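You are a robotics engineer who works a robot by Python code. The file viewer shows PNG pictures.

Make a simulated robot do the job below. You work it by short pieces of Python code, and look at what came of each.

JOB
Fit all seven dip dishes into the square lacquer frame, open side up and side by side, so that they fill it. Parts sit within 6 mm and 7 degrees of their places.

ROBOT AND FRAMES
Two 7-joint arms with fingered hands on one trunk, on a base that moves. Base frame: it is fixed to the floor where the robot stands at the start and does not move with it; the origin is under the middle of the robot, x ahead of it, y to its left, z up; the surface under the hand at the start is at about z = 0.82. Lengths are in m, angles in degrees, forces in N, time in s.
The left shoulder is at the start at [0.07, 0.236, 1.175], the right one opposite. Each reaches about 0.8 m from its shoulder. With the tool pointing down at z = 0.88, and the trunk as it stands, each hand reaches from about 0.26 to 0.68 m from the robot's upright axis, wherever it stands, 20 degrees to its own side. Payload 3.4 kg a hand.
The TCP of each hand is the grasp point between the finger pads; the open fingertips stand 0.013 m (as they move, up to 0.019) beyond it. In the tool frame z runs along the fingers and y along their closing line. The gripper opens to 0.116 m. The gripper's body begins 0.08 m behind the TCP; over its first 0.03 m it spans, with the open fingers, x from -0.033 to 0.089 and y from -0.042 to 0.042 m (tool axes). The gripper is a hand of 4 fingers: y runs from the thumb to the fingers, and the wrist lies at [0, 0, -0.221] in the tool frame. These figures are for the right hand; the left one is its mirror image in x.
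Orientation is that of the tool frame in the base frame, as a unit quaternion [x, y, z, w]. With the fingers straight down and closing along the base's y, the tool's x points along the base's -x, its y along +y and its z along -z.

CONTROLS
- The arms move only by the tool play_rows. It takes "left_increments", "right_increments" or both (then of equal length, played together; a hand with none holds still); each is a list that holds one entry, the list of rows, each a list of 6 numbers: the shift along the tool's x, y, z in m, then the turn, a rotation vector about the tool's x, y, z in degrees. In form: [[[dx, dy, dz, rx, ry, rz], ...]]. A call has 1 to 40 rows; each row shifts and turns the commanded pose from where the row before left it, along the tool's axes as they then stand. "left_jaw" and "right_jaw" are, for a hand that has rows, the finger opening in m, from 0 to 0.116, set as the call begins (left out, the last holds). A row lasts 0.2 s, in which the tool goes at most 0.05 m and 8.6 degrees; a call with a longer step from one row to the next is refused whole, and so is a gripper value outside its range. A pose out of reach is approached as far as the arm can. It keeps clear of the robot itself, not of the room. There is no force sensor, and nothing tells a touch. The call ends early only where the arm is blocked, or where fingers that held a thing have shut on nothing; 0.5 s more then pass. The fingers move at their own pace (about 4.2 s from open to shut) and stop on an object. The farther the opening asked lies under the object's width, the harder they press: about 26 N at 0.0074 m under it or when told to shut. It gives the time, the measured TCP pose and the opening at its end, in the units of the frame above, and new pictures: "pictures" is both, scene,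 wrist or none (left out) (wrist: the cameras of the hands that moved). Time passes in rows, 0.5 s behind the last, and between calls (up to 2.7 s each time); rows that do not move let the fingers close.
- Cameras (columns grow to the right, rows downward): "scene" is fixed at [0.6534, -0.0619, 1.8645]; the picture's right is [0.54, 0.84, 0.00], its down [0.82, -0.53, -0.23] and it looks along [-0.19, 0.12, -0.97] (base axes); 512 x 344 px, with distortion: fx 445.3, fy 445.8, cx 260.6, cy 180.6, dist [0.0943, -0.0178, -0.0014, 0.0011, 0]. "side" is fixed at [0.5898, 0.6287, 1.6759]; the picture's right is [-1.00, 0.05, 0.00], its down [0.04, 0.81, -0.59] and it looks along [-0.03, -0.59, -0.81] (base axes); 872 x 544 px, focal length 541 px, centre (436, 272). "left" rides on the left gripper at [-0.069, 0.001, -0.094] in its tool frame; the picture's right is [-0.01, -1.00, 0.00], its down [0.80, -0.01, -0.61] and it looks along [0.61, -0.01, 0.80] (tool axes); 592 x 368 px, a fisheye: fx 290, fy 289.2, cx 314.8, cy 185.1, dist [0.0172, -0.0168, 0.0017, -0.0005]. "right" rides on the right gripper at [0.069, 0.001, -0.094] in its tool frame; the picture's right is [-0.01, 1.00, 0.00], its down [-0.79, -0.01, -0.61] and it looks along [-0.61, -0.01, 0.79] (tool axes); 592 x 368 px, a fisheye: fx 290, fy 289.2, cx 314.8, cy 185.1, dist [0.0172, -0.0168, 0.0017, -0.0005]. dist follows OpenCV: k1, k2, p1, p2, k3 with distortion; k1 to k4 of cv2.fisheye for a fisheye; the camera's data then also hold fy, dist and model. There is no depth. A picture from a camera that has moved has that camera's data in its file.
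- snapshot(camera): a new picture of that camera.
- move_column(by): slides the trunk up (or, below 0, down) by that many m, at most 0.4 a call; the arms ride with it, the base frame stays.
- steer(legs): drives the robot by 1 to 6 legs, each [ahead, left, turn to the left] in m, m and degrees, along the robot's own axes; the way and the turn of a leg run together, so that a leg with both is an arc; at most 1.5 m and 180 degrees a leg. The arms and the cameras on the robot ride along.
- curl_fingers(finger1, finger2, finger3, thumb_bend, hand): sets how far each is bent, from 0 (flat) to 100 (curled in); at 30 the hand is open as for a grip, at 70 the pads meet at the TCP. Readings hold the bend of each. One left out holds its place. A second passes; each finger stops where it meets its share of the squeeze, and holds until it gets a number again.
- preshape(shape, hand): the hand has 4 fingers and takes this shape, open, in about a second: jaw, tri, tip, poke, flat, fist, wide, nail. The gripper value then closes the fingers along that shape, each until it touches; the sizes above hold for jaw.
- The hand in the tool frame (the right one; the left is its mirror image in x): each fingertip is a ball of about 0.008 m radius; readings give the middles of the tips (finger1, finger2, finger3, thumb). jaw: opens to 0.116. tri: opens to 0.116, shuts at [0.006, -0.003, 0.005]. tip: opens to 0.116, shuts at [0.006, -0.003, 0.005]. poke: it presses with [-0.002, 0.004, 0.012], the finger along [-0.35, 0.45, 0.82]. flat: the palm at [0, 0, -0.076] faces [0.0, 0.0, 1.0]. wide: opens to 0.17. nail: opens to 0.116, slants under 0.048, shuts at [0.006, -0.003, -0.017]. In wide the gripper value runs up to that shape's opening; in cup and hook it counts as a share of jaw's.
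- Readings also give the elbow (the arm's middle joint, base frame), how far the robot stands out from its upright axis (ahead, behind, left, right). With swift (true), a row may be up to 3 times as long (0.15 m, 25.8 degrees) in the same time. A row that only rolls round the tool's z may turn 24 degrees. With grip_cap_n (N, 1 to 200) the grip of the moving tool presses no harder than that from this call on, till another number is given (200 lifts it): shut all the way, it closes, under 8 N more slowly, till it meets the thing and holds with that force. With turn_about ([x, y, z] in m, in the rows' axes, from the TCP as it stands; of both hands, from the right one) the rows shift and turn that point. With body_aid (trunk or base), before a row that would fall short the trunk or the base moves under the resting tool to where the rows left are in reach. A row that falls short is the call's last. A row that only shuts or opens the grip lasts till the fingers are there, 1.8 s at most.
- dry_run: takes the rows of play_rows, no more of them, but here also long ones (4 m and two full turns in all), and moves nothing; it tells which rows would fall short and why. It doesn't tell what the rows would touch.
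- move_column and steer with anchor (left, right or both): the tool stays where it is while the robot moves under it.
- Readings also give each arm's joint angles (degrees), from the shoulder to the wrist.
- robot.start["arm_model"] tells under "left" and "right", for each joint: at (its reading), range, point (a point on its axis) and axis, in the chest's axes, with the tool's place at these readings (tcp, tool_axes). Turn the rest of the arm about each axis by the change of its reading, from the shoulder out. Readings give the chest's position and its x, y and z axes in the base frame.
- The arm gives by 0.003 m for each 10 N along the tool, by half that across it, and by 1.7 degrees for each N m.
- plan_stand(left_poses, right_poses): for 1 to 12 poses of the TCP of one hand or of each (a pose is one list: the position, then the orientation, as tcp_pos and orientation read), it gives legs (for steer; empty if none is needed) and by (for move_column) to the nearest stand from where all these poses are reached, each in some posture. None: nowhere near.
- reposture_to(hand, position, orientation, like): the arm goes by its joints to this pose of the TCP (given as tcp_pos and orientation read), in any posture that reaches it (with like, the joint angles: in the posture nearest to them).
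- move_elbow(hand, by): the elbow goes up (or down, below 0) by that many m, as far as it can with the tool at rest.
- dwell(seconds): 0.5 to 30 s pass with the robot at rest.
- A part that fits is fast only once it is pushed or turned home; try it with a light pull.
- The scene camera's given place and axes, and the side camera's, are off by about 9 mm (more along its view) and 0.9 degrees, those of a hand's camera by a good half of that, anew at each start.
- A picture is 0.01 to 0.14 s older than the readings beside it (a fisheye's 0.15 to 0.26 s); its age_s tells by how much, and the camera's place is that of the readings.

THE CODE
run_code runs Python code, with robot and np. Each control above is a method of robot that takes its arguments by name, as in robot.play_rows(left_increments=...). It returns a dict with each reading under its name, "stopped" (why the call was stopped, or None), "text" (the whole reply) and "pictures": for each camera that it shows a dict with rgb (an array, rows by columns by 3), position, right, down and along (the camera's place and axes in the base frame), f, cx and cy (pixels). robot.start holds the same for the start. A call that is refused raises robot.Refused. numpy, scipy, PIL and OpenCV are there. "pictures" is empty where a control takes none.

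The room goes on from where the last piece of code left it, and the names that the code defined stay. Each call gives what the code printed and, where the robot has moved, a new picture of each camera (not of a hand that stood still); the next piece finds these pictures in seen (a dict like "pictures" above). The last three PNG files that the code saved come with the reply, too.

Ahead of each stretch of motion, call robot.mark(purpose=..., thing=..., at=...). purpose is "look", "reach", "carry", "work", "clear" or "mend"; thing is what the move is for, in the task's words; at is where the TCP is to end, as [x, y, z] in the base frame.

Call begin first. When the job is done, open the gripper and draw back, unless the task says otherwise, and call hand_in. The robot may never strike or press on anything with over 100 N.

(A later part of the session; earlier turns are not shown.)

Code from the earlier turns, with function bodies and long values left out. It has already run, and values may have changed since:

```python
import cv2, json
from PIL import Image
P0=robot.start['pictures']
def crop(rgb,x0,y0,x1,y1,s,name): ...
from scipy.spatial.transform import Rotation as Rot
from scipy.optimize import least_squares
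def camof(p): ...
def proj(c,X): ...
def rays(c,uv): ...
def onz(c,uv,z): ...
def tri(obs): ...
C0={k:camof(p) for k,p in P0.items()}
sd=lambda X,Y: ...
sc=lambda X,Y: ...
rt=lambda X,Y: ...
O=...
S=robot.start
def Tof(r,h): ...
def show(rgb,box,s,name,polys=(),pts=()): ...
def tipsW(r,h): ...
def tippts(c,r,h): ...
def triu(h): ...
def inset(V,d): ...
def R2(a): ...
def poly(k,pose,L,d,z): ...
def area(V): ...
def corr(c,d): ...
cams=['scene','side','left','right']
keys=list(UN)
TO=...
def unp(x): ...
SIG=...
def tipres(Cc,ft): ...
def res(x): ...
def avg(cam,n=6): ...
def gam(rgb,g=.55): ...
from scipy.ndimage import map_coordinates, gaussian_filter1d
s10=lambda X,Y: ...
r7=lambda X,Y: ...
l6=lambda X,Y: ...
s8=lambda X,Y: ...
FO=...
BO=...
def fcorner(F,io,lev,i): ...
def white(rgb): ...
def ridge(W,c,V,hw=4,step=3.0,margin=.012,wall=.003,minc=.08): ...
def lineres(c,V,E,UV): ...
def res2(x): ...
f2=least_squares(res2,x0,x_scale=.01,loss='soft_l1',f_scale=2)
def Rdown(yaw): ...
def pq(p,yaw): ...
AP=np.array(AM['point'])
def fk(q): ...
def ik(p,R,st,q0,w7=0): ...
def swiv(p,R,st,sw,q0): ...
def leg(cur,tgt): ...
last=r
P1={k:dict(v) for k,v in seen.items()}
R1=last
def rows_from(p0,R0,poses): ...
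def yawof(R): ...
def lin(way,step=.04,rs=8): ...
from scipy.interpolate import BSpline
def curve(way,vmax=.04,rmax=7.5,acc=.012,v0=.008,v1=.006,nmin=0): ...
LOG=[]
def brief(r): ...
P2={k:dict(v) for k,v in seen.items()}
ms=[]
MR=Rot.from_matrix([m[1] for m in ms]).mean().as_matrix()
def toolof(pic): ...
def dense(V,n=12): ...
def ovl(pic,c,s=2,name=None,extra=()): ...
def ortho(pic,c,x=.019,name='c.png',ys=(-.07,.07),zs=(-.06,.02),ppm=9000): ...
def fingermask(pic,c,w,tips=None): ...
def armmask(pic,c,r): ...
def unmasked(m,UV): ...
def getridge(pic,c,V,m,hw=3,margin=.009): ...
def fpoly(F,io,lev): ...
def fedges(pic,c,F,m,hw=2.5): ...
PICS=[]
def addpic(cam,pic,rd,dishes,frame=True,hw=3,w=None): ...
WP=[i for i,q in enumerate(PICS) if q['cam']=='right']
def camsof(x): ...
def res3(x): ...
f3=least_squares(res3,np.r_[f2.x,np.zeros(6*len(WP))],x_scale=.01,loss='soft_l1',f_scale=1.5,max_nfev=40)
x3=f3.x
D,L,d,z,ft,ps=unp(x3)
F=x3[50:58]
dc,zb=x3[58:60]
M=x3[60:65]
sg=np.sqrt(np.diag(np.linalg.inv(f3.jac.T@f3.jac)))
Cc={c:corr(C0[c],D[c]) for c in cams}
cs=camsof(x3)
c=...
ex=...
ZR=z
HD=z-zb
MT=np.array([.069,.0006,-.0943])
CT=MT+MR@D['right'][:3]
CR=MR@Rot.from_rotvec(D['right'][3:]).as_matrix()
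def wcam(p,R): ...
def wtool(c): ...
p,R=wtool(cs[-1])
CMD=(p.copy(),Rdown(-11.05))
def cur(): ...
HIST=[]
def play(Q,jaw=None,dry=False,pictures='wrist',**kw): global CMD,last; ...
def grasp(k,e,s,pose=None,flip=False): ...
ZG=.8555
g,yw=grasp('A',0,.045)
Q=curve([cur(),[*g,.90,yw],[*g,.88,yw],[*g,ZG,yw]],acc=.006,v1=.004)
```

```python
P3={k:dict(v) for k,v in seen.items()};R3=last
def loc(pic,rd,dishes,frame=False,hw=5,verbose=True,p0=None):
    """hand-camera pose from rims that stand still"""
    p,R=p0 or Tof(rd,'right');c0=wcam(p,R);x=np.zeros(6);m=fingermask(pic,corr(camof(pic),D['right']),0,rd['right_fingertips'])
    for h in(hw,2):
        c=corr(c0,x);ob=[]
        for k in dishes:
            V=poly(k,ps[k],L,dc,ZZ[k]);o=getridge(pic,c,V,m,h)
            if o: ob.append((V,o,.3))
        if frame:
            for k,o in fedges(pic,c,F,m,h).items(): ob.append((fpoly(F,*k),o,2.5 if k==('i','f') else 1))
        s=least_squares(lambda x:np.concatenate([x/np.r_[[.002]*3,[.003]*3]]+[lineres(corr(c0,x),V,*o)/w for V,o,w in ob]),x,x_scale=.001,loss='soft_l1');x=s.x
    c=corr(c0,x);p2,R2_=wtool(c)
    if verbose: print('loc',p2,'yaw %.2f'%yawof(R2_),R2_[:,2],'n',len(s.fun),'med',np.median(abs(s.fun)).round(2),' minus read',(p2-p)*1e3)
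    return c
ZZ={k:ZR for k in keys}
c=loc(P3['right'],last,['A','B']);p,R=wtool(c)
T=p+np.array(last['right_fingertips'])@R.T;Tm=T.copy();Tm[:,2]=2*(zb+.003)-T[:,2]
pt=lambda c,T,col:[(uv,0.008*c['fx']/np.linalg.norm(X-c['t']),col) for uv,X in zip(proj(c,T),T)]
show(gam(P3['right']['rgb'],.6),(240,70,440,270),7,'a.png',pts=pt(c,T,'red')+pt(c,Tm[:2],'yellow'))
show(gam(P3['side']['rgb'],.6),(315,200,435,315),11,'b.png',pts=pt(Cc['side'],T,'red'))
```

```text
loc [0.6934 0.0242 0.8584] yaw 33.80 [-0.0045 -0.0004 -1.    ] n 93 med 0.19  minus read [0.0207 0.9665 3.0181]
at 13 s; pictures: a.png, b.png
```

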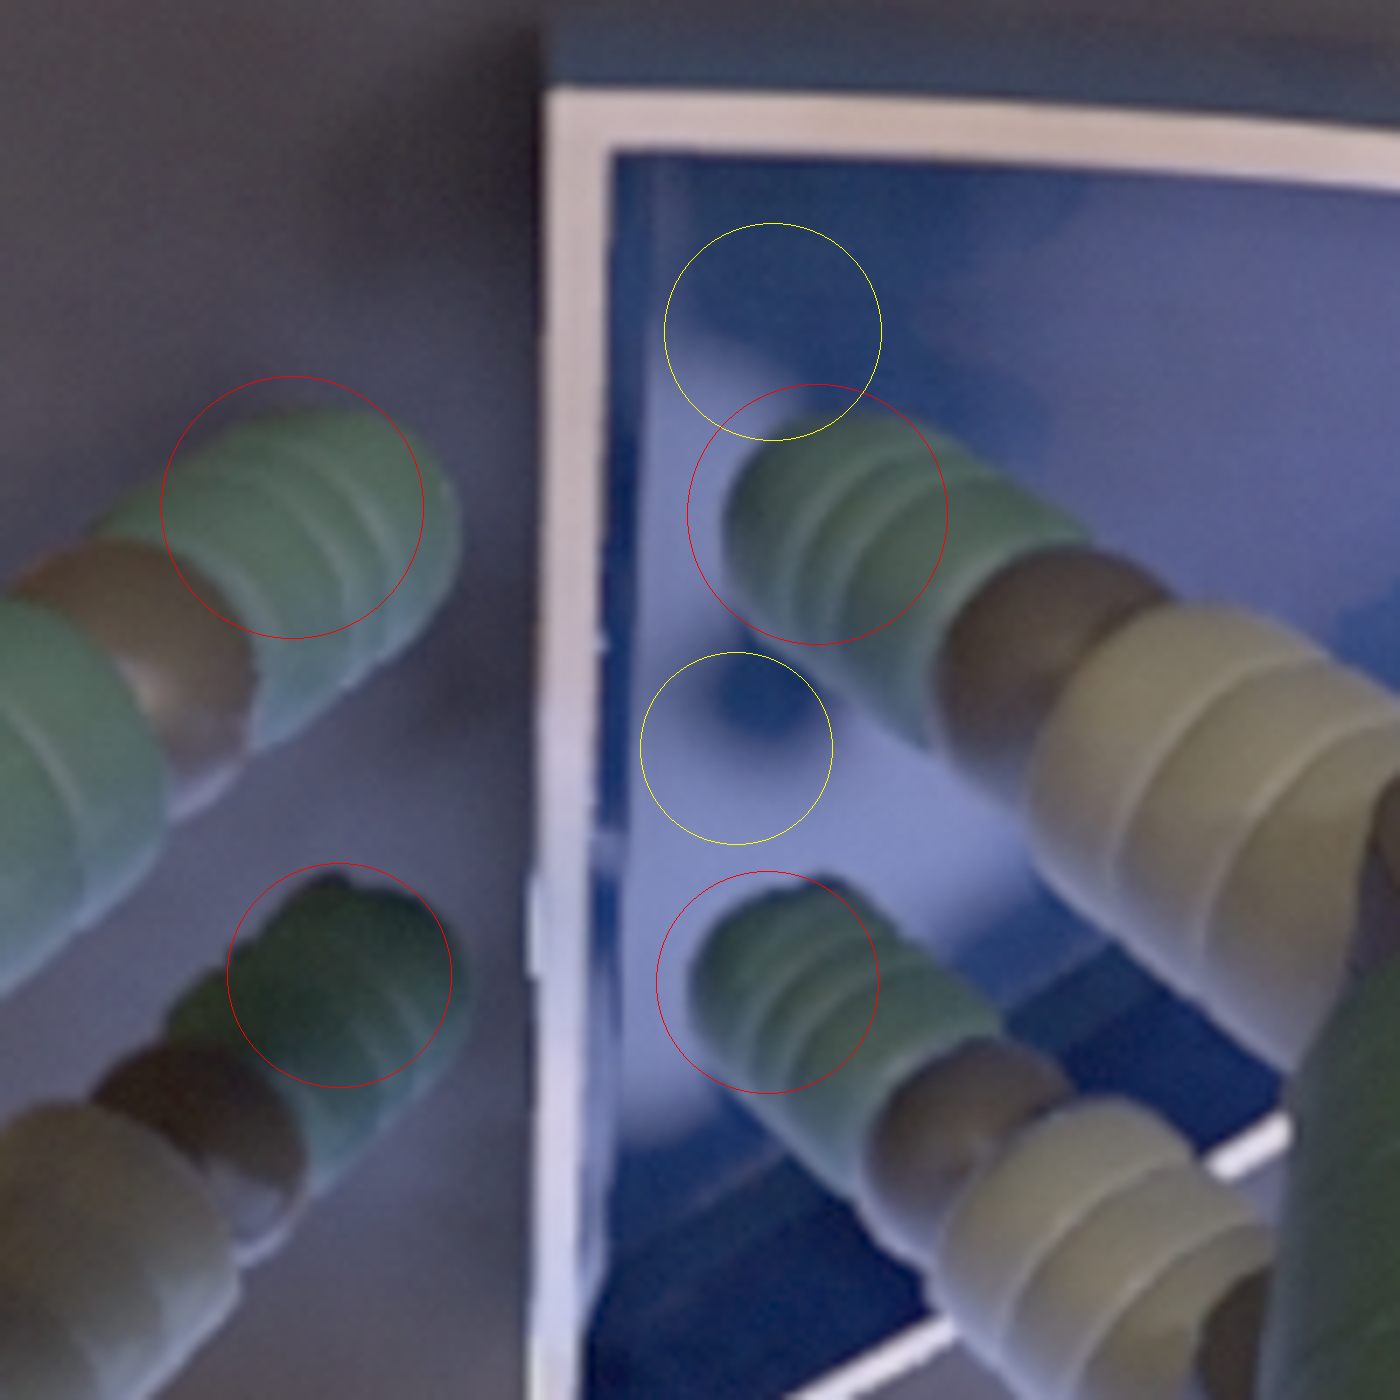

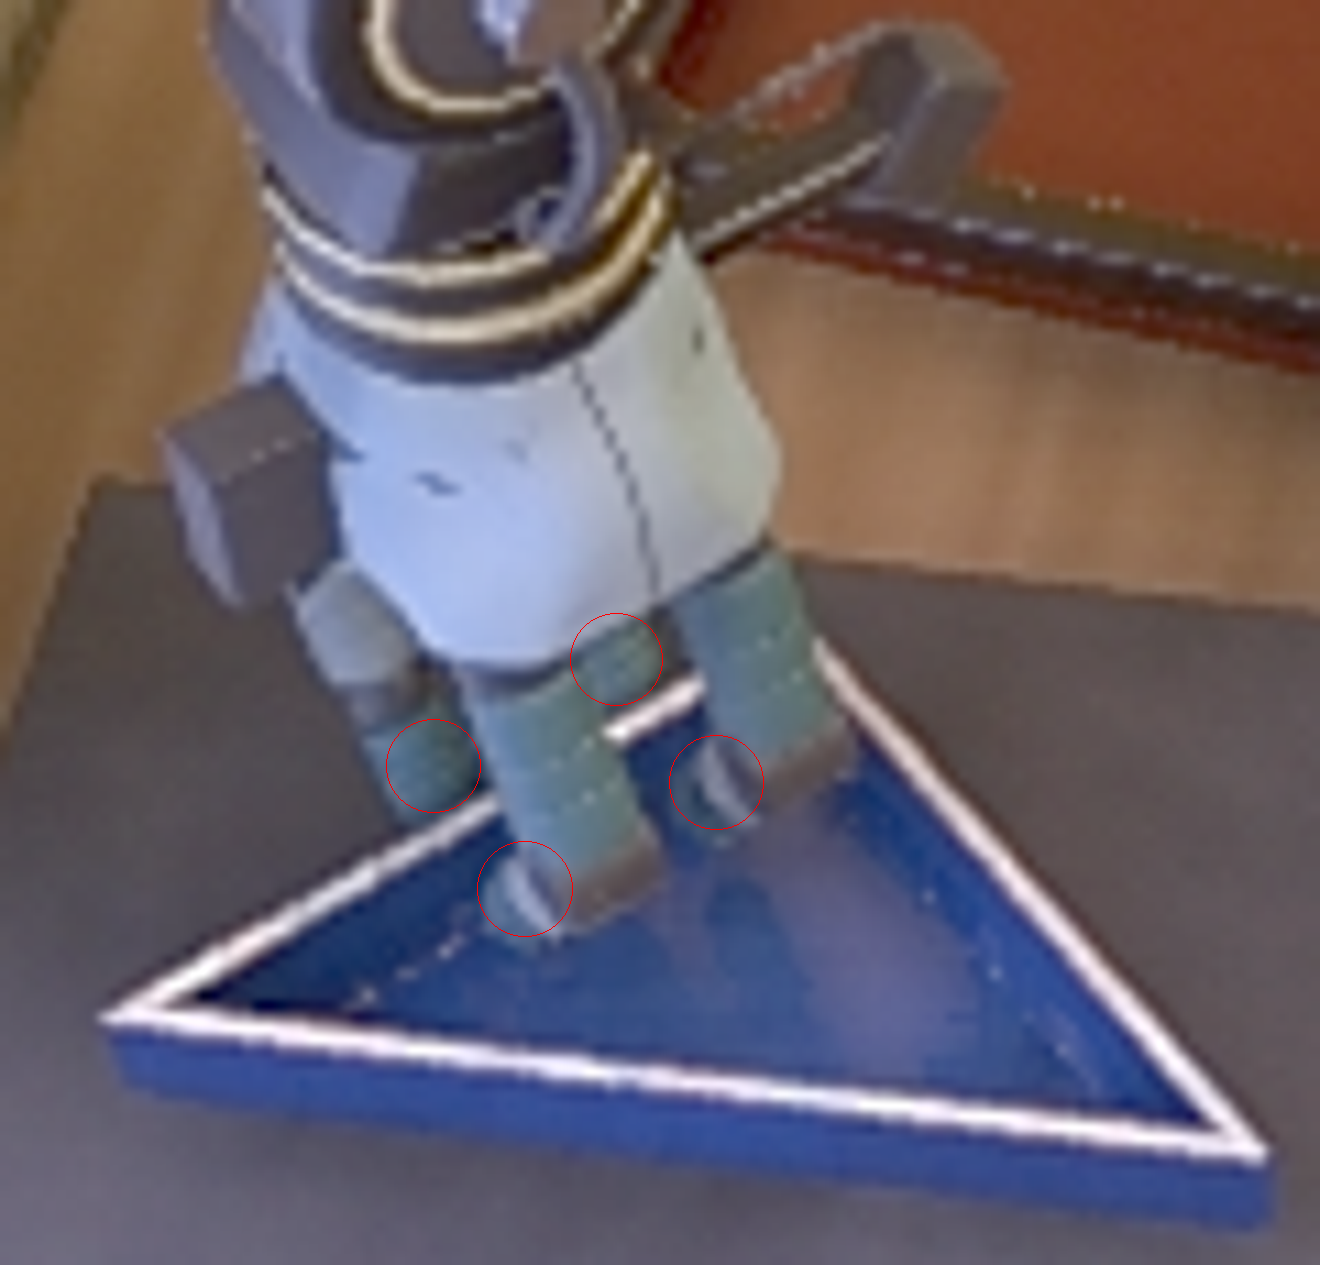

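```python
def snap(c): return robot.snapshot(camera=c)['pictures'][c]
c=loc(last['pictures']['right'],last,['A','B']);print(toolof(last['pictures']['right'])[0])
c=loc(P3['right'],last,['A','B']);print(toolof(P3['right'])[0])
for i in range(2):
    pic=snap('right');c=loc(pic,last,['A','B']);print(toolof(pic)[0],pic['age_s'])
c=loc(LOG[1]['pictures']['right'],LOG[1],['A','B','G']);c=loc(P2['right'],LOG[1],['A','B','G'])
```

```text
loc [0.6934 0.0242 0.8584] yaw 33.80 [-0.0045 -0.0004 -1.    ] n 93 med 0.18  minus read [0.0217 0.9663 3.018 ]
[0.6935 0.024  0.8561]
loc [0.6934 0.0242 0.8584] yaw 33.80 [-0.0045 -0.0004 -1.    ] n 93 med 0.19  minus read [0.0207 0.9665 3.0181]
[0.6935 0.024  0.8561]
loc [0.6934 0.0242 0.8584] yaw 33.80 [-0.0045 -0.0004 -1.    ] n 93 med 0.19  minus read [0.0219 0.9663 3.0196]
[0.6935 0.024  0.8561] 0.222
loc [0.6934 0.0242 0.8584] yaw 33.80 [-0.0044 -0.0004 -1.    ] n 93 med 0.2  minus read [0.0228 0.967  3.0178]
[0.6935 0.024  0.8561] 0.222
loc [0.664  0.0544 0.9123] yaw -11.04 [ 0.0026  0.003  -1.    ] n 159 med 0.13  minus read [-1.0646  0.0062 -1.547 ]
loc [0.664  0.0544 0.9123] yaw -11.04 [ 0.0026  0.003  -1.    ] n 159 med 0.13  minus read [-1.0667  0.0057 -1.5463]
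at 13 s; pictures: none, as the robot has not moved
```

```python
r=play([CMD],jaw=0.0)
c=loc(last['pictures']['right'],last,['A']);print(toolof(last['pictures']['right'])[0])
c=loc(last['pictures']['right'],last,['A','B'])
```

```text
stop None t 14.0 p [0.6934 0.023  0.855 ] yaw 33.83 z-axis [-0.0019 -0.0006 -1.    ] w 0.0 jaw bend [70.0, 71.0, 71.0, 71.0] 
 tips [[0.0193, 0.0069, 0.0049], [-0.0192, 0.0074, 0.0045], [-0.0196, -0.0066, 0.0043], [0.0193, -0.0065, 0.004]] 
 q [100.0, 115.7, -112.3, 95.5, -95.7, 77.2, 87.0] elbow [0.4221, -0.1019, 1.1476] chest [0.0636, 0.2354, 1.1753]
 read-cmd mm [ 0.642  -1.1786 -0.5   ] deg [-0.03  0.11  0.15] rows 1
loc [0.6938 0.0239 0.8557] yaw 33.91 [-0.0028  0.004  -1.    ] n 56 med 0.32  minus read [0.4115 0.9238 0.7068]
[0.6936 0.0237 0.8557]
loc [0.6937 0.0239 0.8559] yaw 33.85 [-0.0028  0.0012 -1.    ] n 84 med 0.35  minus read [0.3082 0.8644 0.9449]
at 14 s; pictures: scene, right, side
```

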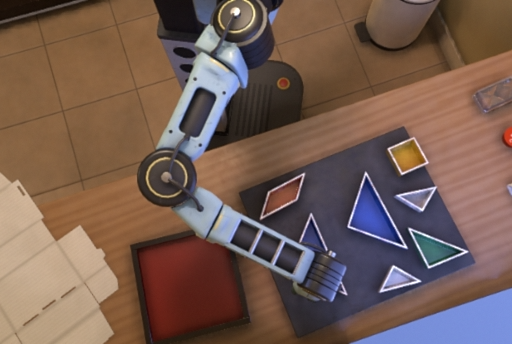

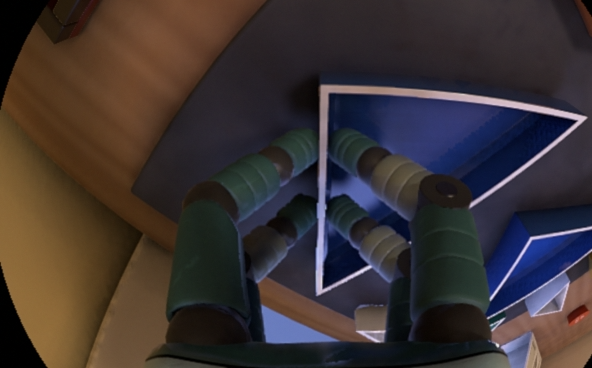

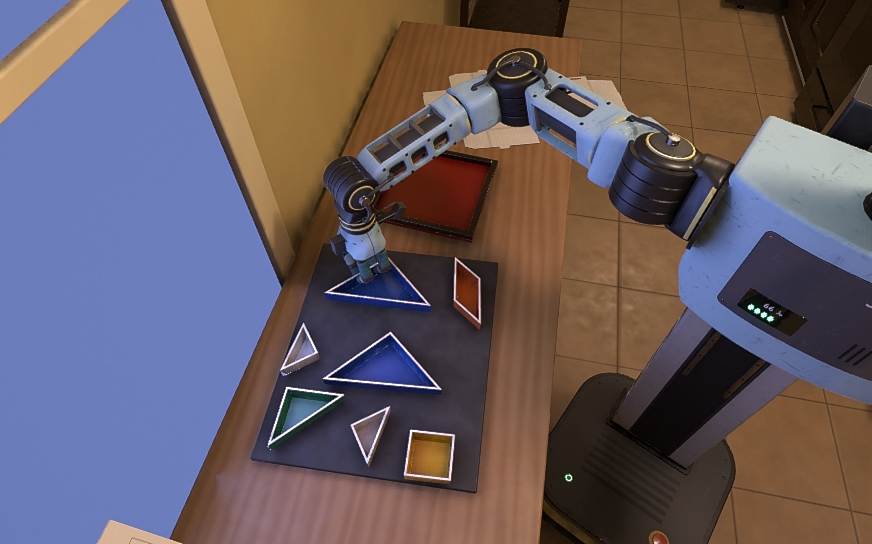

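```python
P4={k:dict(v) for k,v in seen.items()};R4=last
CELL={'L1':([0,1/3],180),'L2':([-1/3,0],270),'G':([1/3,-1/3],225),'S1':([5/12,.25],90),'S2':([0,-1/6],0),'Q':([.25,0],45),'P':([-.125,-.375],0)}
def slot(name,kq=0,bias=(0,0)):
    c,a=CELL[name];rho=F[2]+kq*np.pi/2;return np.r_[F[:2]+R2(rho)@(np.array(c)*L+bias),rho+np.radians(a)]
def body(k,T,dd=None,zz=0):
    return poly(k,np.zeros(3),L,dc if dd is None else dd,zz)@T[1].T+T[0]
def Tps(pose,zz): return np.r_[pose[:2],zz],Rot.from_euler('z',pose[2]).as_matrix()
def mul(A,B): return A[0]+A[1]@B[0],A[1]@B[1]
def inv(A): return -A[1].T@A[0],A[1].T
def dT(x): return np.array(x[:3]),Rot.from_rotvec(x[3:6]).as_matrix()
I4=(np.zeros(3),np.eye(3))
def inhand(k,pic,rd,H0,tilts=(0,)):
    """dish pose in the tool frame from the hand camera"""
    c=wcam(*I4);m=fingermask(pic,corr(camof(pic),D['right']),0,rd['right_fingertips']);best=None
    for tl in tilts:
        x=np.r_[0,0,0,np.radians(tl),0,0]
        for h in(7,3,2):
            o=getridge(pic,c,body(k,mul(dT(x),H0)),m,h,margin=.006)
            if o is None: break
            s=least_squares(lambda x:np.r_[x/np.array([.003,.003,.003,.15,.05,.03]),lineres(c,body(k,mul(dT(x),H0)),*o)/.2],x,x_scale=.001,loss='cauchy');x=s.x
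        if o is None: continue
        n=(abs(s.fun[6:])<1.5).sum()
        if best is None or n>best[0]: best=(n,x,s,o)
    n,x,s,o=best;print('inhand d mm',(x[:3]*1e3).round(2),'deg',np.degrees(x[3:]).round(2),'inl',n,'/',len(o[0]),np.bincount(o[0]),'sd',(np.sqrt(np.diag(np.linalg.inv(s.jac.T@s.jac)))*[1e3,1e3,1e3,57,57,57]).round(2))
    return mul(dT(x),H0)
H0=mul(inv(CMD),Tps(ps['A'],ZR));H0=inhand('A',P4['right'],last,H0)
gp,ywp=grasp('A',0,.045,slot('L1'));print(gp,ywp)
robot.mark(purpose='carry',thing='large blue triangular dip dish',at=[float(gp[0]),float(gp[1]),.851])
c0=np.array(cur())
r=play([c0+[0,0,dz,0] for dz in(.003,.009,.018,.027,.033,.035,.035)])
H=inhand('A',last['pictures']['right'],last,H0,(0,4,8,12,18))
```

```text
inhand d mm [ 1.05  0.8  -0.56] deg [0.73 0.36 0.33] inl 50 / 51 [14 13 24] sd [0.13 0.04 0.3  0.18 0.14 0.05]
[ 0.5993 -0.1775] 25.103156462031507
stop None t 15.7 p [0.6942 0.0253 0.8905] yaw 33.83 z-axis [ 0.0006 -0.0019 -1.    ] w 0.0008 jaw bend [70.0, 71.0, 71.0, 72.0] 
 tips [[0.0193, 0.0069, 0.0049], [-0.0192, 0.0074, 0.0045], [-0.019, -0.006, 0.0038], [0.0191, -0.0059, 0.0025]] 
 q [99.0, 117.1, -105.6, 97.8, -95.3, 83.1, 87.3] elbow [0.4183, -0.1054, 1.1534] chest [0.0636, 0.2354, 1.1754]
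 read-cmd mm [ 1.442   1.1214 -0.    ] deg [-0.11 -0.03  0.15] rows 7
inhand d mm [-0.3   1.05  2.43] deg [ 8.83 -1.01 -0.1 ] inl 48 / 49 [12 13 24] sd [0.11 0.04 0.29 0.14 0.12 0.05]
at 16 s; pictures: scene, right, side
```

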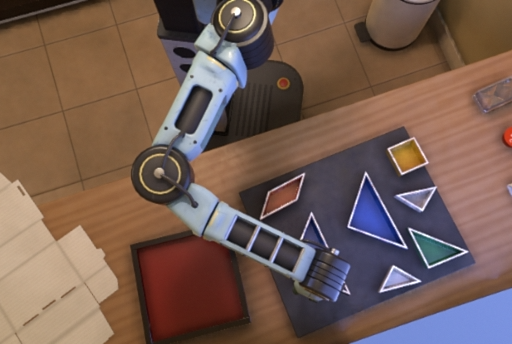

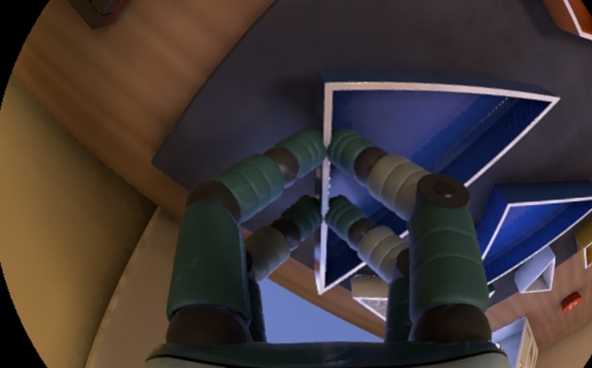

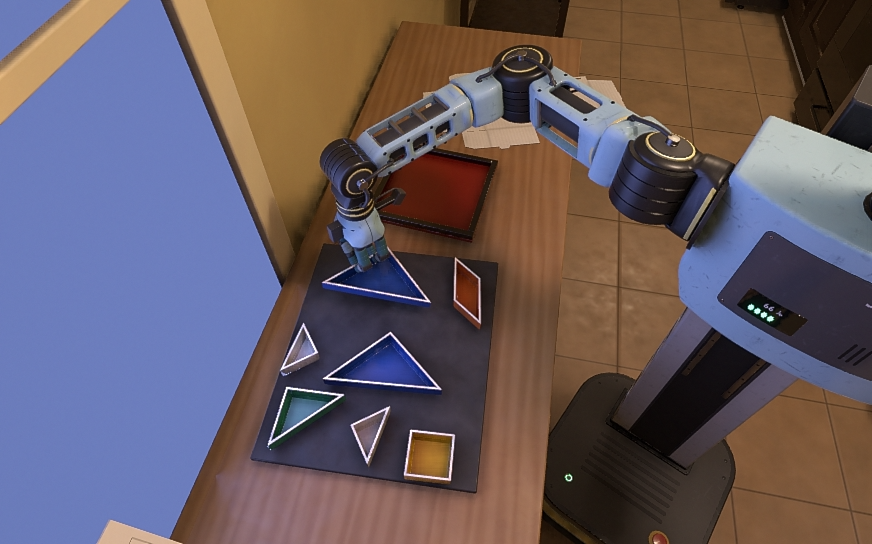

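```python
def v2T(v): return np.array(v[:3],float),Rdown(v[3])@Rot.from_rotvec([v[4],v[5],0],degrees=True).as_matrix()
def T2v(T,near=90):
    R=T[1];zt=R[:,2];ax=np.cross([0,0,-1],zt);sn=np.linalg.norm(ax);Rt=Rot.from_rotvec(ax/max(sn,1e-12)*np.arcsin(min(sn,1))).as_matrix()
    yw=yawof(Rt.T@R);rv=Rot.from_matrix(Rdown(yw).T@R).as_rotvec(degrees=True)
    return np.r_[T[0],(yw-near+180)%360-180+near,rv[:2]]
def cur(): return T2v(CMD)
def curve(way,vmax=.04,rmax=7.8,acc=.010,v0=.005,v1=.003,hold=1,k=None):
    W=np.array([np.r_[w,np.zeros(6-len(w))] for w in way],float);k=k or min(2,len(W)-1)
    kn=np.r_[[0]*k,np.linspace(0,1,len(W)-k+1),[1]*k];Q=BSpline(kn,W,k)(np.linspace(0,1,1500))
    ds=np.maximum(np.linalg.norm(np.diff(Q[:,:3],axis=0),axis=1),np.linalg.norm(np.diff(Q[:,3:],axis=0),axis=1)/rmax*vmax)+1e-9
    s=np.r_[0,np.cumsum(ds)];sm=(s[1:]+s[:-1])/2
    v=np.minimum(vmax,np.minimum(np.sqrt(v0**2+2*acc*sm),np.sqrt(v1**2+2*acc*(s[-1]-sm))))
    t=np.r_[0,np.cumsum(ds/v)];n=max(int(np.ceil(t[-1])),1);tt=np.linspace(0,t[-1],n+1)[1:]
    Q=np.array([np.interp(tt,t,Q[:,j]) for j in range(6)]).T
    return [v2T(q) for q in Q]+[v2T(Q[-1])]*hold
def up(v,dz): v=np.r_[v,np.zeros(6-len(v))];v[2]+=dz;return v
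def atz(v,zz): v=np.r_[v,np.zeros(6-len(v))];v[2]=zz;return v
ZP=F[6]+HD
def inF(X): X=np.atleast_2d(X);return np.c_[(X[:,:2]-F[:2])@R2(F[2]),X[:,2]-F[6]]*1e3
def report(k,W,goal):
    rv=Rot.from_matrix(W[1]@Tps(goal,0)[1].T).as_rotvec(degrees=True)
    print(k,'off goal (frame axes) mm',(inF(W[0])-inF(np.r_[goal[:2],ZP]))[0].round(2),'deg',rv.round(2),'\n bottom corners',inF(body(k,W,d,-HD)).round(1).tolist())
goal=slot('L1',0,(0,-.001))
hov=T2v(mul(Tps(goal,F[5]+.009+HD),inv(H)));print(hov)
c0=cur();m1=c0+(hov-c0)*.15;m1[4:]=hov[4:]*.6
Q=curve([c0,atz(m1,.897),atz(hov,.893),hov],vmax=.03,acc=.007)
for T in Q: print(T2v(T).round(3),body('A',mul(T,H),d,-HD)[:,2].min().round(4))
print(play(Q,dry=True))
r=play(Q,pictures='both')
H=inhand('A',last['pictures']['right'],last,H0,(8,12,18))
c=loc(last['pictures']['right'],last,[],frame=True,hw=3)
report('A',mul(wtool(c),H),goal);report('A',mul(CMD,H),goal)
```

```text
[ 0.6007 -0.1801  0.8724 25.3623 -9.5595  0.6542]
[ 0.689  0.017  0.892 33.372 -1.24   0.085] 0.8513
[ 0.683  0.003  0.893 32.805 -2.907  0.199] 0.8569
[ 0.674 -0.018  0.895 31.979 -4.587  0.314] 0.8622
[ 0.662 -0.044  0.895 30.916 -6.043  0.414] 0.8664
[ 0.65  -0.071  0.895 29.809 -7.063  0.483] 0.8689
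[ 0.638 -0.098  0.895 28.701 -7.754  0.531] 0.87
[ 0.625 -0.125  0.893 27.595 -8.352  0.572] 0.87
[ 0.614 -0.15   0.89  26.593 -8.894  0.609] 0.8682
[ 0.606 -0.168  0.885 25.864 -9.288  0.636] 0.8642
[ 0.602 -0.178  0.878 25.446 -9.514  0.651] 0.8578
[ 0.601 -0.18   0.872 25.362 -9.56   0.654] 0.852
[ 0.601 -0.18   0.872 25.362 -9.56   0.654] 0.852
every row is in reach
stop None t 18.4 p [ 0.6011 -0.1807  0.872 ] yaw 25.43 z-axis [-0.0857  0.144  -0.9859] w 0.0008 jaw bend [70.0, 71.0, 71.0, 72.0] 
 tips [[0.0193, 0.0069, 0.0049], [-0.0192, 0.0074, 0.0045], [-0.019, -0.006, 0.0038], [0.0191, -0.0059, 0.0025]] 
 q [99.5, 137.4, -103.5, 77.3, -87.9, 87.7, 54.5] elbow [0.328, -0.1363, 1.1358] chest [0.0635, 0.234, 1.1753]
 read-cmd mm [ 0.4297 -0.625  -0.4057] deg [-0.05  0.23  0.16] rows 12
inhand d mm [-0.41  1.09  2.69] deg [ 9.71 -1.08 -0.26] inl 51 / 51 [14 13 24] sd [0.11 0.04 0.26 0.14 0.12 0.05]
loc [ 0.602  -0.1799  0.874 ] yaw 25.43 [-0.0852  0.145  -0.9858] n 26 med 0.14  minus read [0.933  0.8494 2.0387]
A off goal (frame axes) mm [ 1.01  0.67 20.72] deg [-0.76 -0.25  0.31] 
 bottom corners [[1.5, 1.5, 21.4], [97.4, 98.5, 21.2], [-95.4, 97.4, 19.5]]
A off goal (frame axes) mm [-0.12  0.09 19.01] deg [-0.76 -0.45  0.16] 
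 bottom corners [[0.3, 1.0, 19.6], [96.5, 97.7, 19.8], [-96.3, 97.1, 17.6]]
at 18 s; pictures: scene, right, side
```

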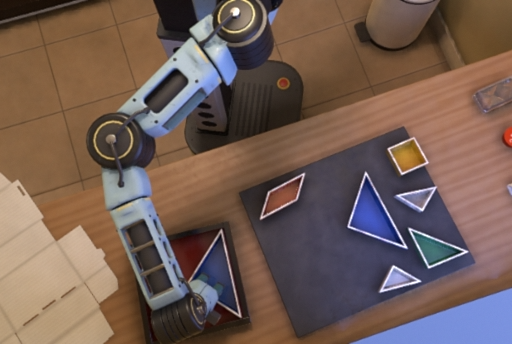

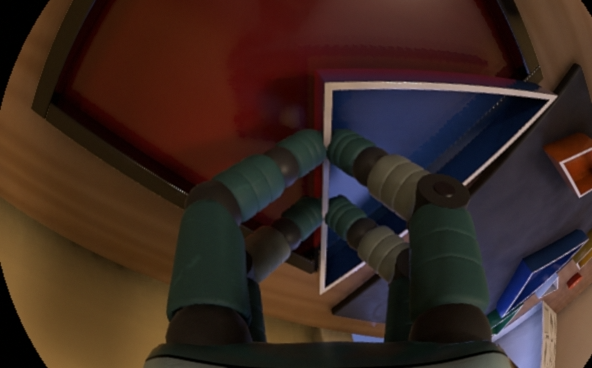

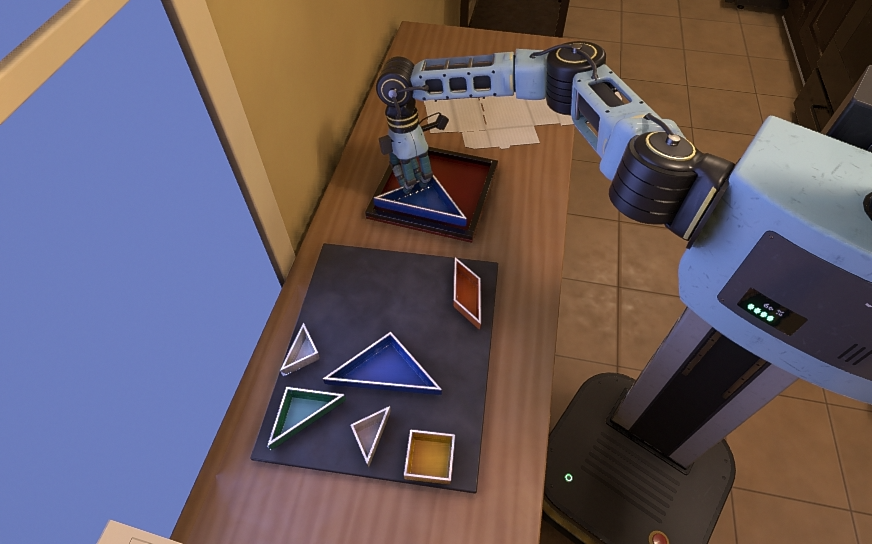

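```python
P5={k:dict(v) for k,v in seen.items()};R5=last
def fixfit(k,W0,pics,rd,sig=(.003,.003,.003,.02,.02,.03),hws=(2,1.2),verbose=True,skip=()):
    ms={cm:armmask(pics[cm],Cc[cm],rd) for cm in('scene','side')};x=np.zeros(6)
    Wx=lambda x:(W0[0]+x[:3],Rot.from_rotvec(x[3:]).as_matrix()@W0[1])
    for h in hws:
        ob={cm:getridge(pics[cm],Cc[cm],body(k,Wx(x)),ms[cm],h) for cm in ms};ob={a:b for a,b in ob.items() if b}
        ob={a:(b[0][~np.isin(b[0],skip)],b[1][~np.isin(b[0],skip)]) for a,b in ob.items()};ob={a:b for a,b in ob.items() if len(b[0])}
        s=least_squares(lambda x:np.concatenate([x/np.array(sig)]+[lineres(Cc[cm],body(k,Wx(x)),*o)/.15 for cm,o in ob.items()]),x,x_scale=.001,loss='cauchy');x=s.x
    if verbose: print('fixfit',k,{a:np.bincount(b[0]).tolist() for a,b in ob.items()},'inl',(abs(s.fun[6:])<1.5).sum(),'sd',(np.sqrt(np.diag(np.linalg.pinv(s.jac.T@s.jac)))*[1e3,1e3,1e3,57,57,57]).round(2))
    return Wx(x)
W=fixfit('A',mul(CMD,H),P5,last);report('A',W,goal)
c=wcam(*mul(W,inv(H)))
pl=[(proj(c,dense(fpoly(F,io,lv))),col) for io,lv,col in(('i','t','lime'),('o','t','lime'),('i','f','cyan'))]+[(proj(c,dense(body('A',W,d,-HD))),'yellow')]+[(proj(c,dense(poly(k,ps[k],L,dc,ZR))),'red') for k in 'BP']
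show(gam(P5['right']['rgb'],.55),(0,0,592,368),3,'a.png',polys=pl)
```

```text
fixfit A {'scene': [7, 24, 15], 'side': [6, 24, 17]} inl 93 sd [0.12 0.08 0.16 0.26 0.15 0.07]
A off goal (frame axes) mm [ 0.48 -0.39 18.89] deg [-0.66 -0.33  0.2 ] 
 bottom corners [[0.9, 0.5, 19.5], [97.0, 97.3, 19.5], [-95.8, 96.6, 17.7]]
at 18 s; pictures: a.png
```

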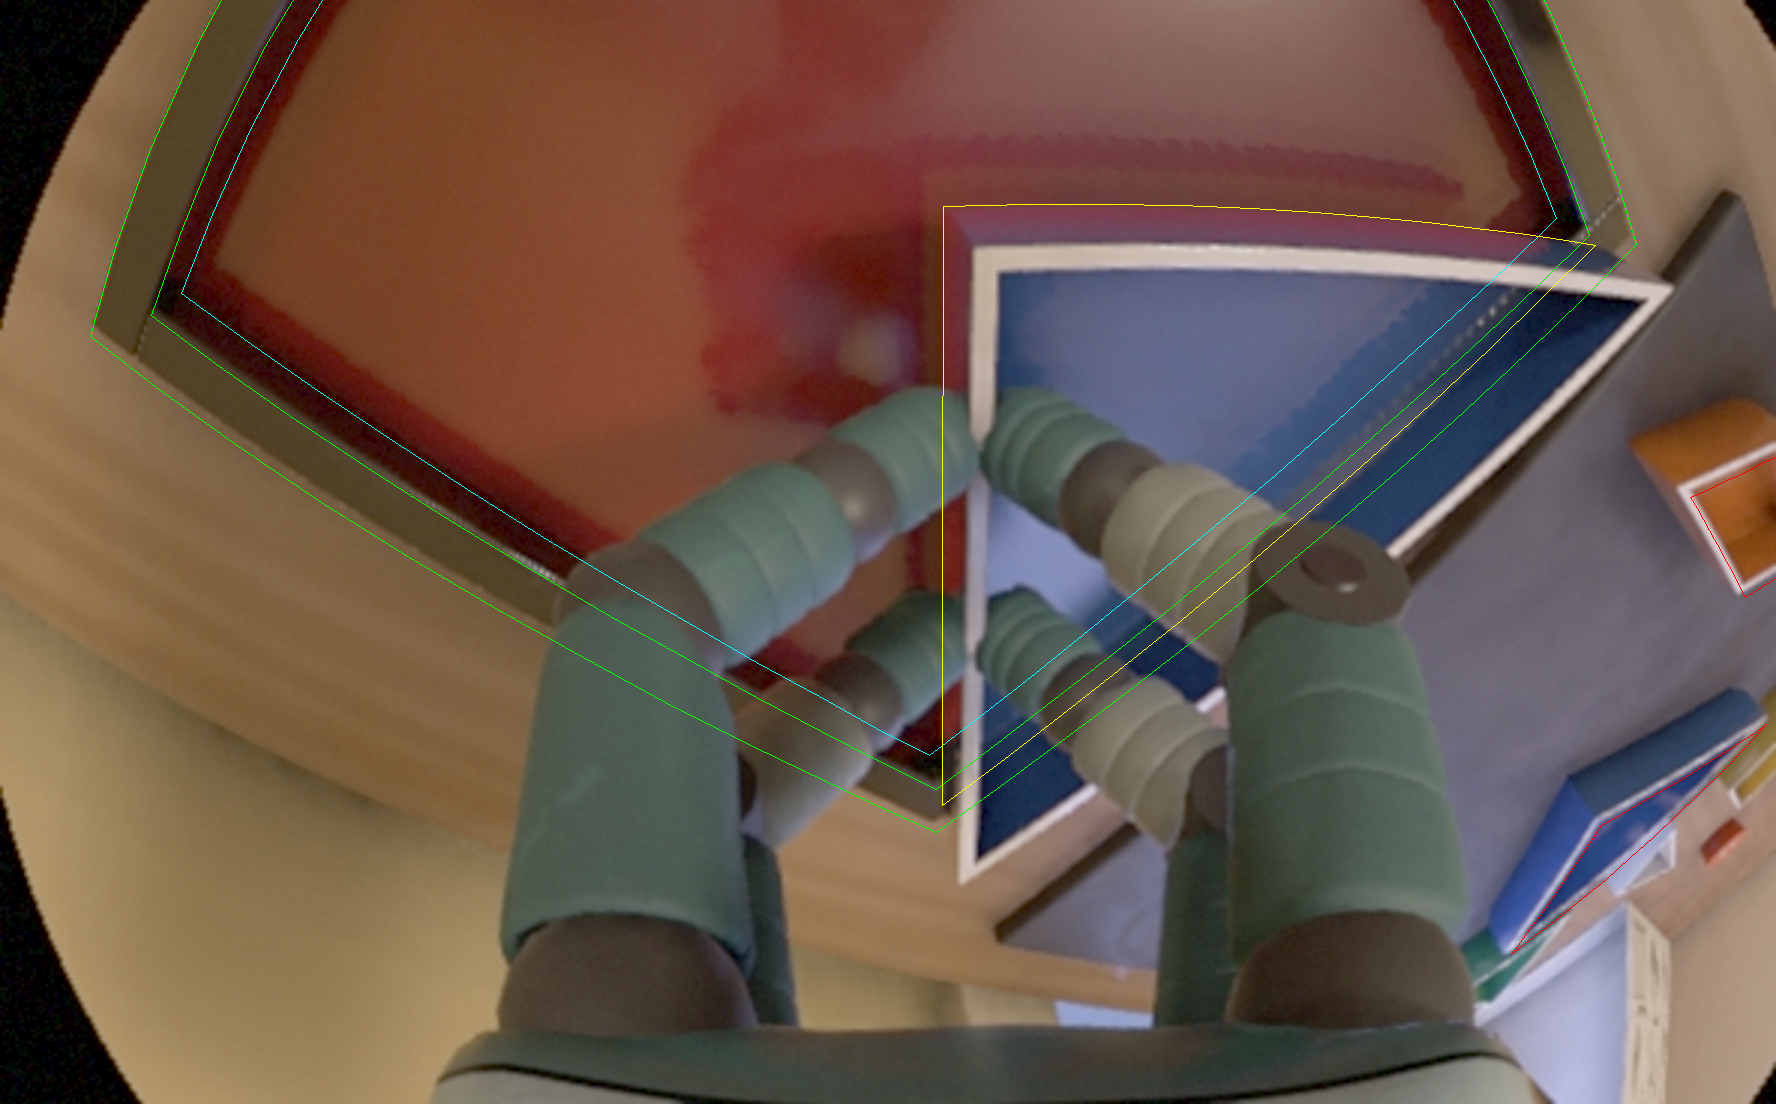

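```python
def toolfor(Wgoal,Wnow): return mul(mul(Wgoal,inv(Wnow)),CMD)
g1=slot('L1',0,(0,-.0008));g2=slot('L1',0,(0,.0002))
v1=T2v(toolfor(Tps(g1,ZP+.011),W));v2=T2v(toolfor(Tps(g2,ZP-.0005),W))
Q=curve([cur(),v1,v2],vmax=.007,acc=.003,v0=.003,v1=.0015,hold=2)
r=play(Q,pictures='both')
pics={'scene':snap('scene'),'side':snap('side')}
H2=inhand('A',last['pictures']['right'],last,H0,(4,8,12))
report('A',mul(CMD,H2),g2)
W=fixfit('A',mul(CMD,H2),pics,last);report('A',W,g2)
c=loc(last['pictures']['right'],last,['P'],frame=True,hw=3);report('A',mul(wtool(c),H2),g2)
```

```text
stop None t 19.6 p [ 0.6005 -0.1793  0.8575] yaw 25.60 z-axis [-0.0842  0.1545 -0.9844] w 0.0009 jaw bend [71.0, 71.0, 71.0, 72.0] 
 tips [[0.0193, 0.0069, 0.0049], [-0.0192, 0.0074, 0.0045], [-0.019, -0.006, 0.0038], [0.0191, -0.0059, 0.0025]] 
 q [102.5, 136.8, -106.2, 75.2, -89.1, 86.8, 53.4] elbow [0.3304, -0.1345, 1.1249] chest [0.0609, 0.2334, 1.1752]
 read-cmd mm [-0.1131 -0.8298  5.0769] deg [-0.1  -0.21  0.47] rows 6
inhand d mm [-0.37  1.03  2.07] deg [ 9.53 -0.82 -0.27] inl 49 / 49 [12 13 24] sd [0.11 0.05 0.26 0.14 0.12 0.05]
A off goal (frame axes) mm [-0.48  0.32  0.37] deg [-0.05  0.19 -0.02] 
 bottom corners [[-0.6, 2.6, 0.5], [95.9, 99.0, 0.0], [-97.0, 99.0, 0.6]]
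fixfit A {'scene': [7, 24, 15], 'side': [8, 24, 16]} inl 94 sd [0.12 0.09 0.16 0.27 0.16 0.08]
A off goal (frame axes) mm [ 0.7  -0.71  4.54] deg [ 0.23 -0.11  0.31] 
 bottom corners [[1.1, 1.7, 4.3], [96.9, 98.6, 4.7], [-95.9, 97.6, 4.6]]
loc [ 0.6023 -0.1823  0.8557] yaw 25.59 [-0.089   0.163  -0.9826] n 48 med 0.37  minus read [ 1.8068 -2.9509 -1.7582]
A off goal (frame axes) mm [ 2.15 -2.95  4.01] deg [0.35 0.26 0.45] 
 bottom corners [[2.5, -0.5, 3.7], [98.2, 96.6, 3.5], [-94.7, 95.1, 4.7]]
at 20 s; pictures: scene, right, side
```

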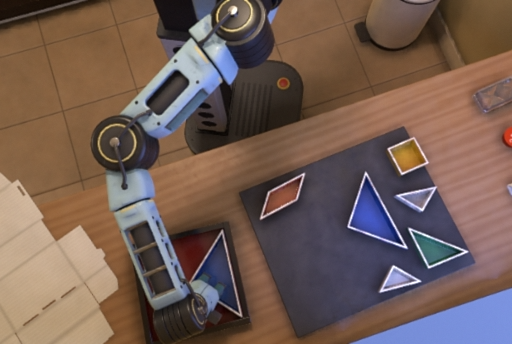

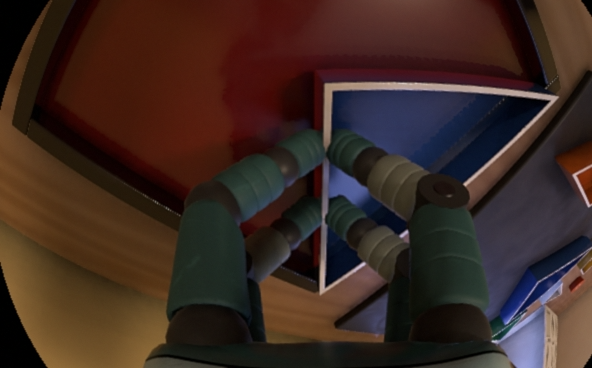

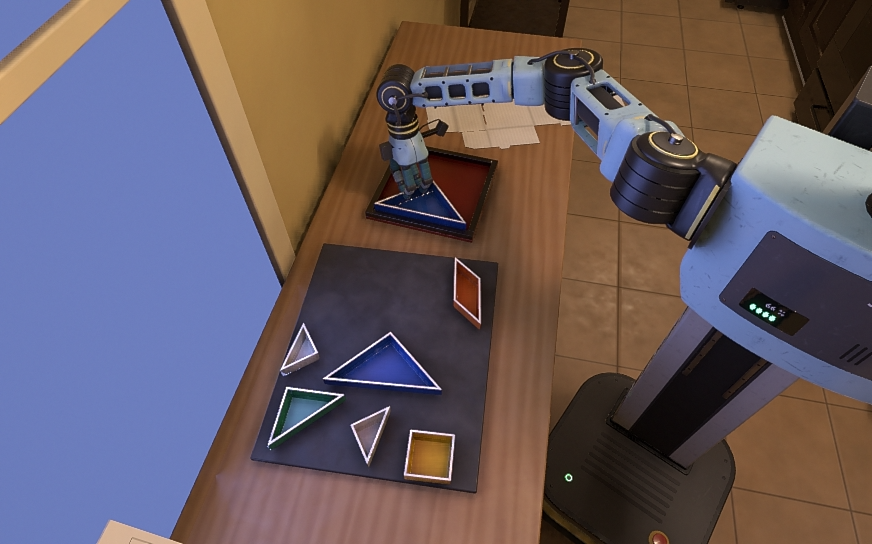

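```python
P6={k:dict(v) for k,v in seen.items()};R6=last
c=wcam(*mul(W,inv(H2)))
pl=[(proj(c,dense(fpoly(F,io,lv))),col) for io,lv,col in(('i','t','lime'),('o','t','lime'),('i','f','cyan'))]+[(proj(c,dense(body('A',W,d,-HD))),'yellow')]+[(proj(c,dense(poly(k,ps[k],L,dc,ZR))),'red') for k in 'BP']
MV=np.array([np.r_[R2(M[2])@(np.array(q)*M[3:5]/2)+M[:2],zb] for q in[[1,-1],[-1,-1],[-1,1],[1,1]]])
pl+=[(proj(c,dense(MV)),'magenta')]
show(gam(P6['right']['rgb'],.5),(0,0,592,368),3,'a.png',polys=pl)
c=Cc['side']
pl=[(proj(c,dense(fpoly(F,io,lv))),col) for io,lv,col in(('i','t','lime'),('o','t','lime'),('o','f','cyan'),('o','b','cyan'))]+[(proj(c,dense(MV)),'magenta')]
show(gam(P6['side']['rgb'],.5),(355,135,505,270),10,'b.png',polys=pl)
show(gam(P6['right']['rgb'],.45),(280,0,592,130),6,'c.png')
```

```text
at 20 s; pictures: a.png, b.png, c.png
```

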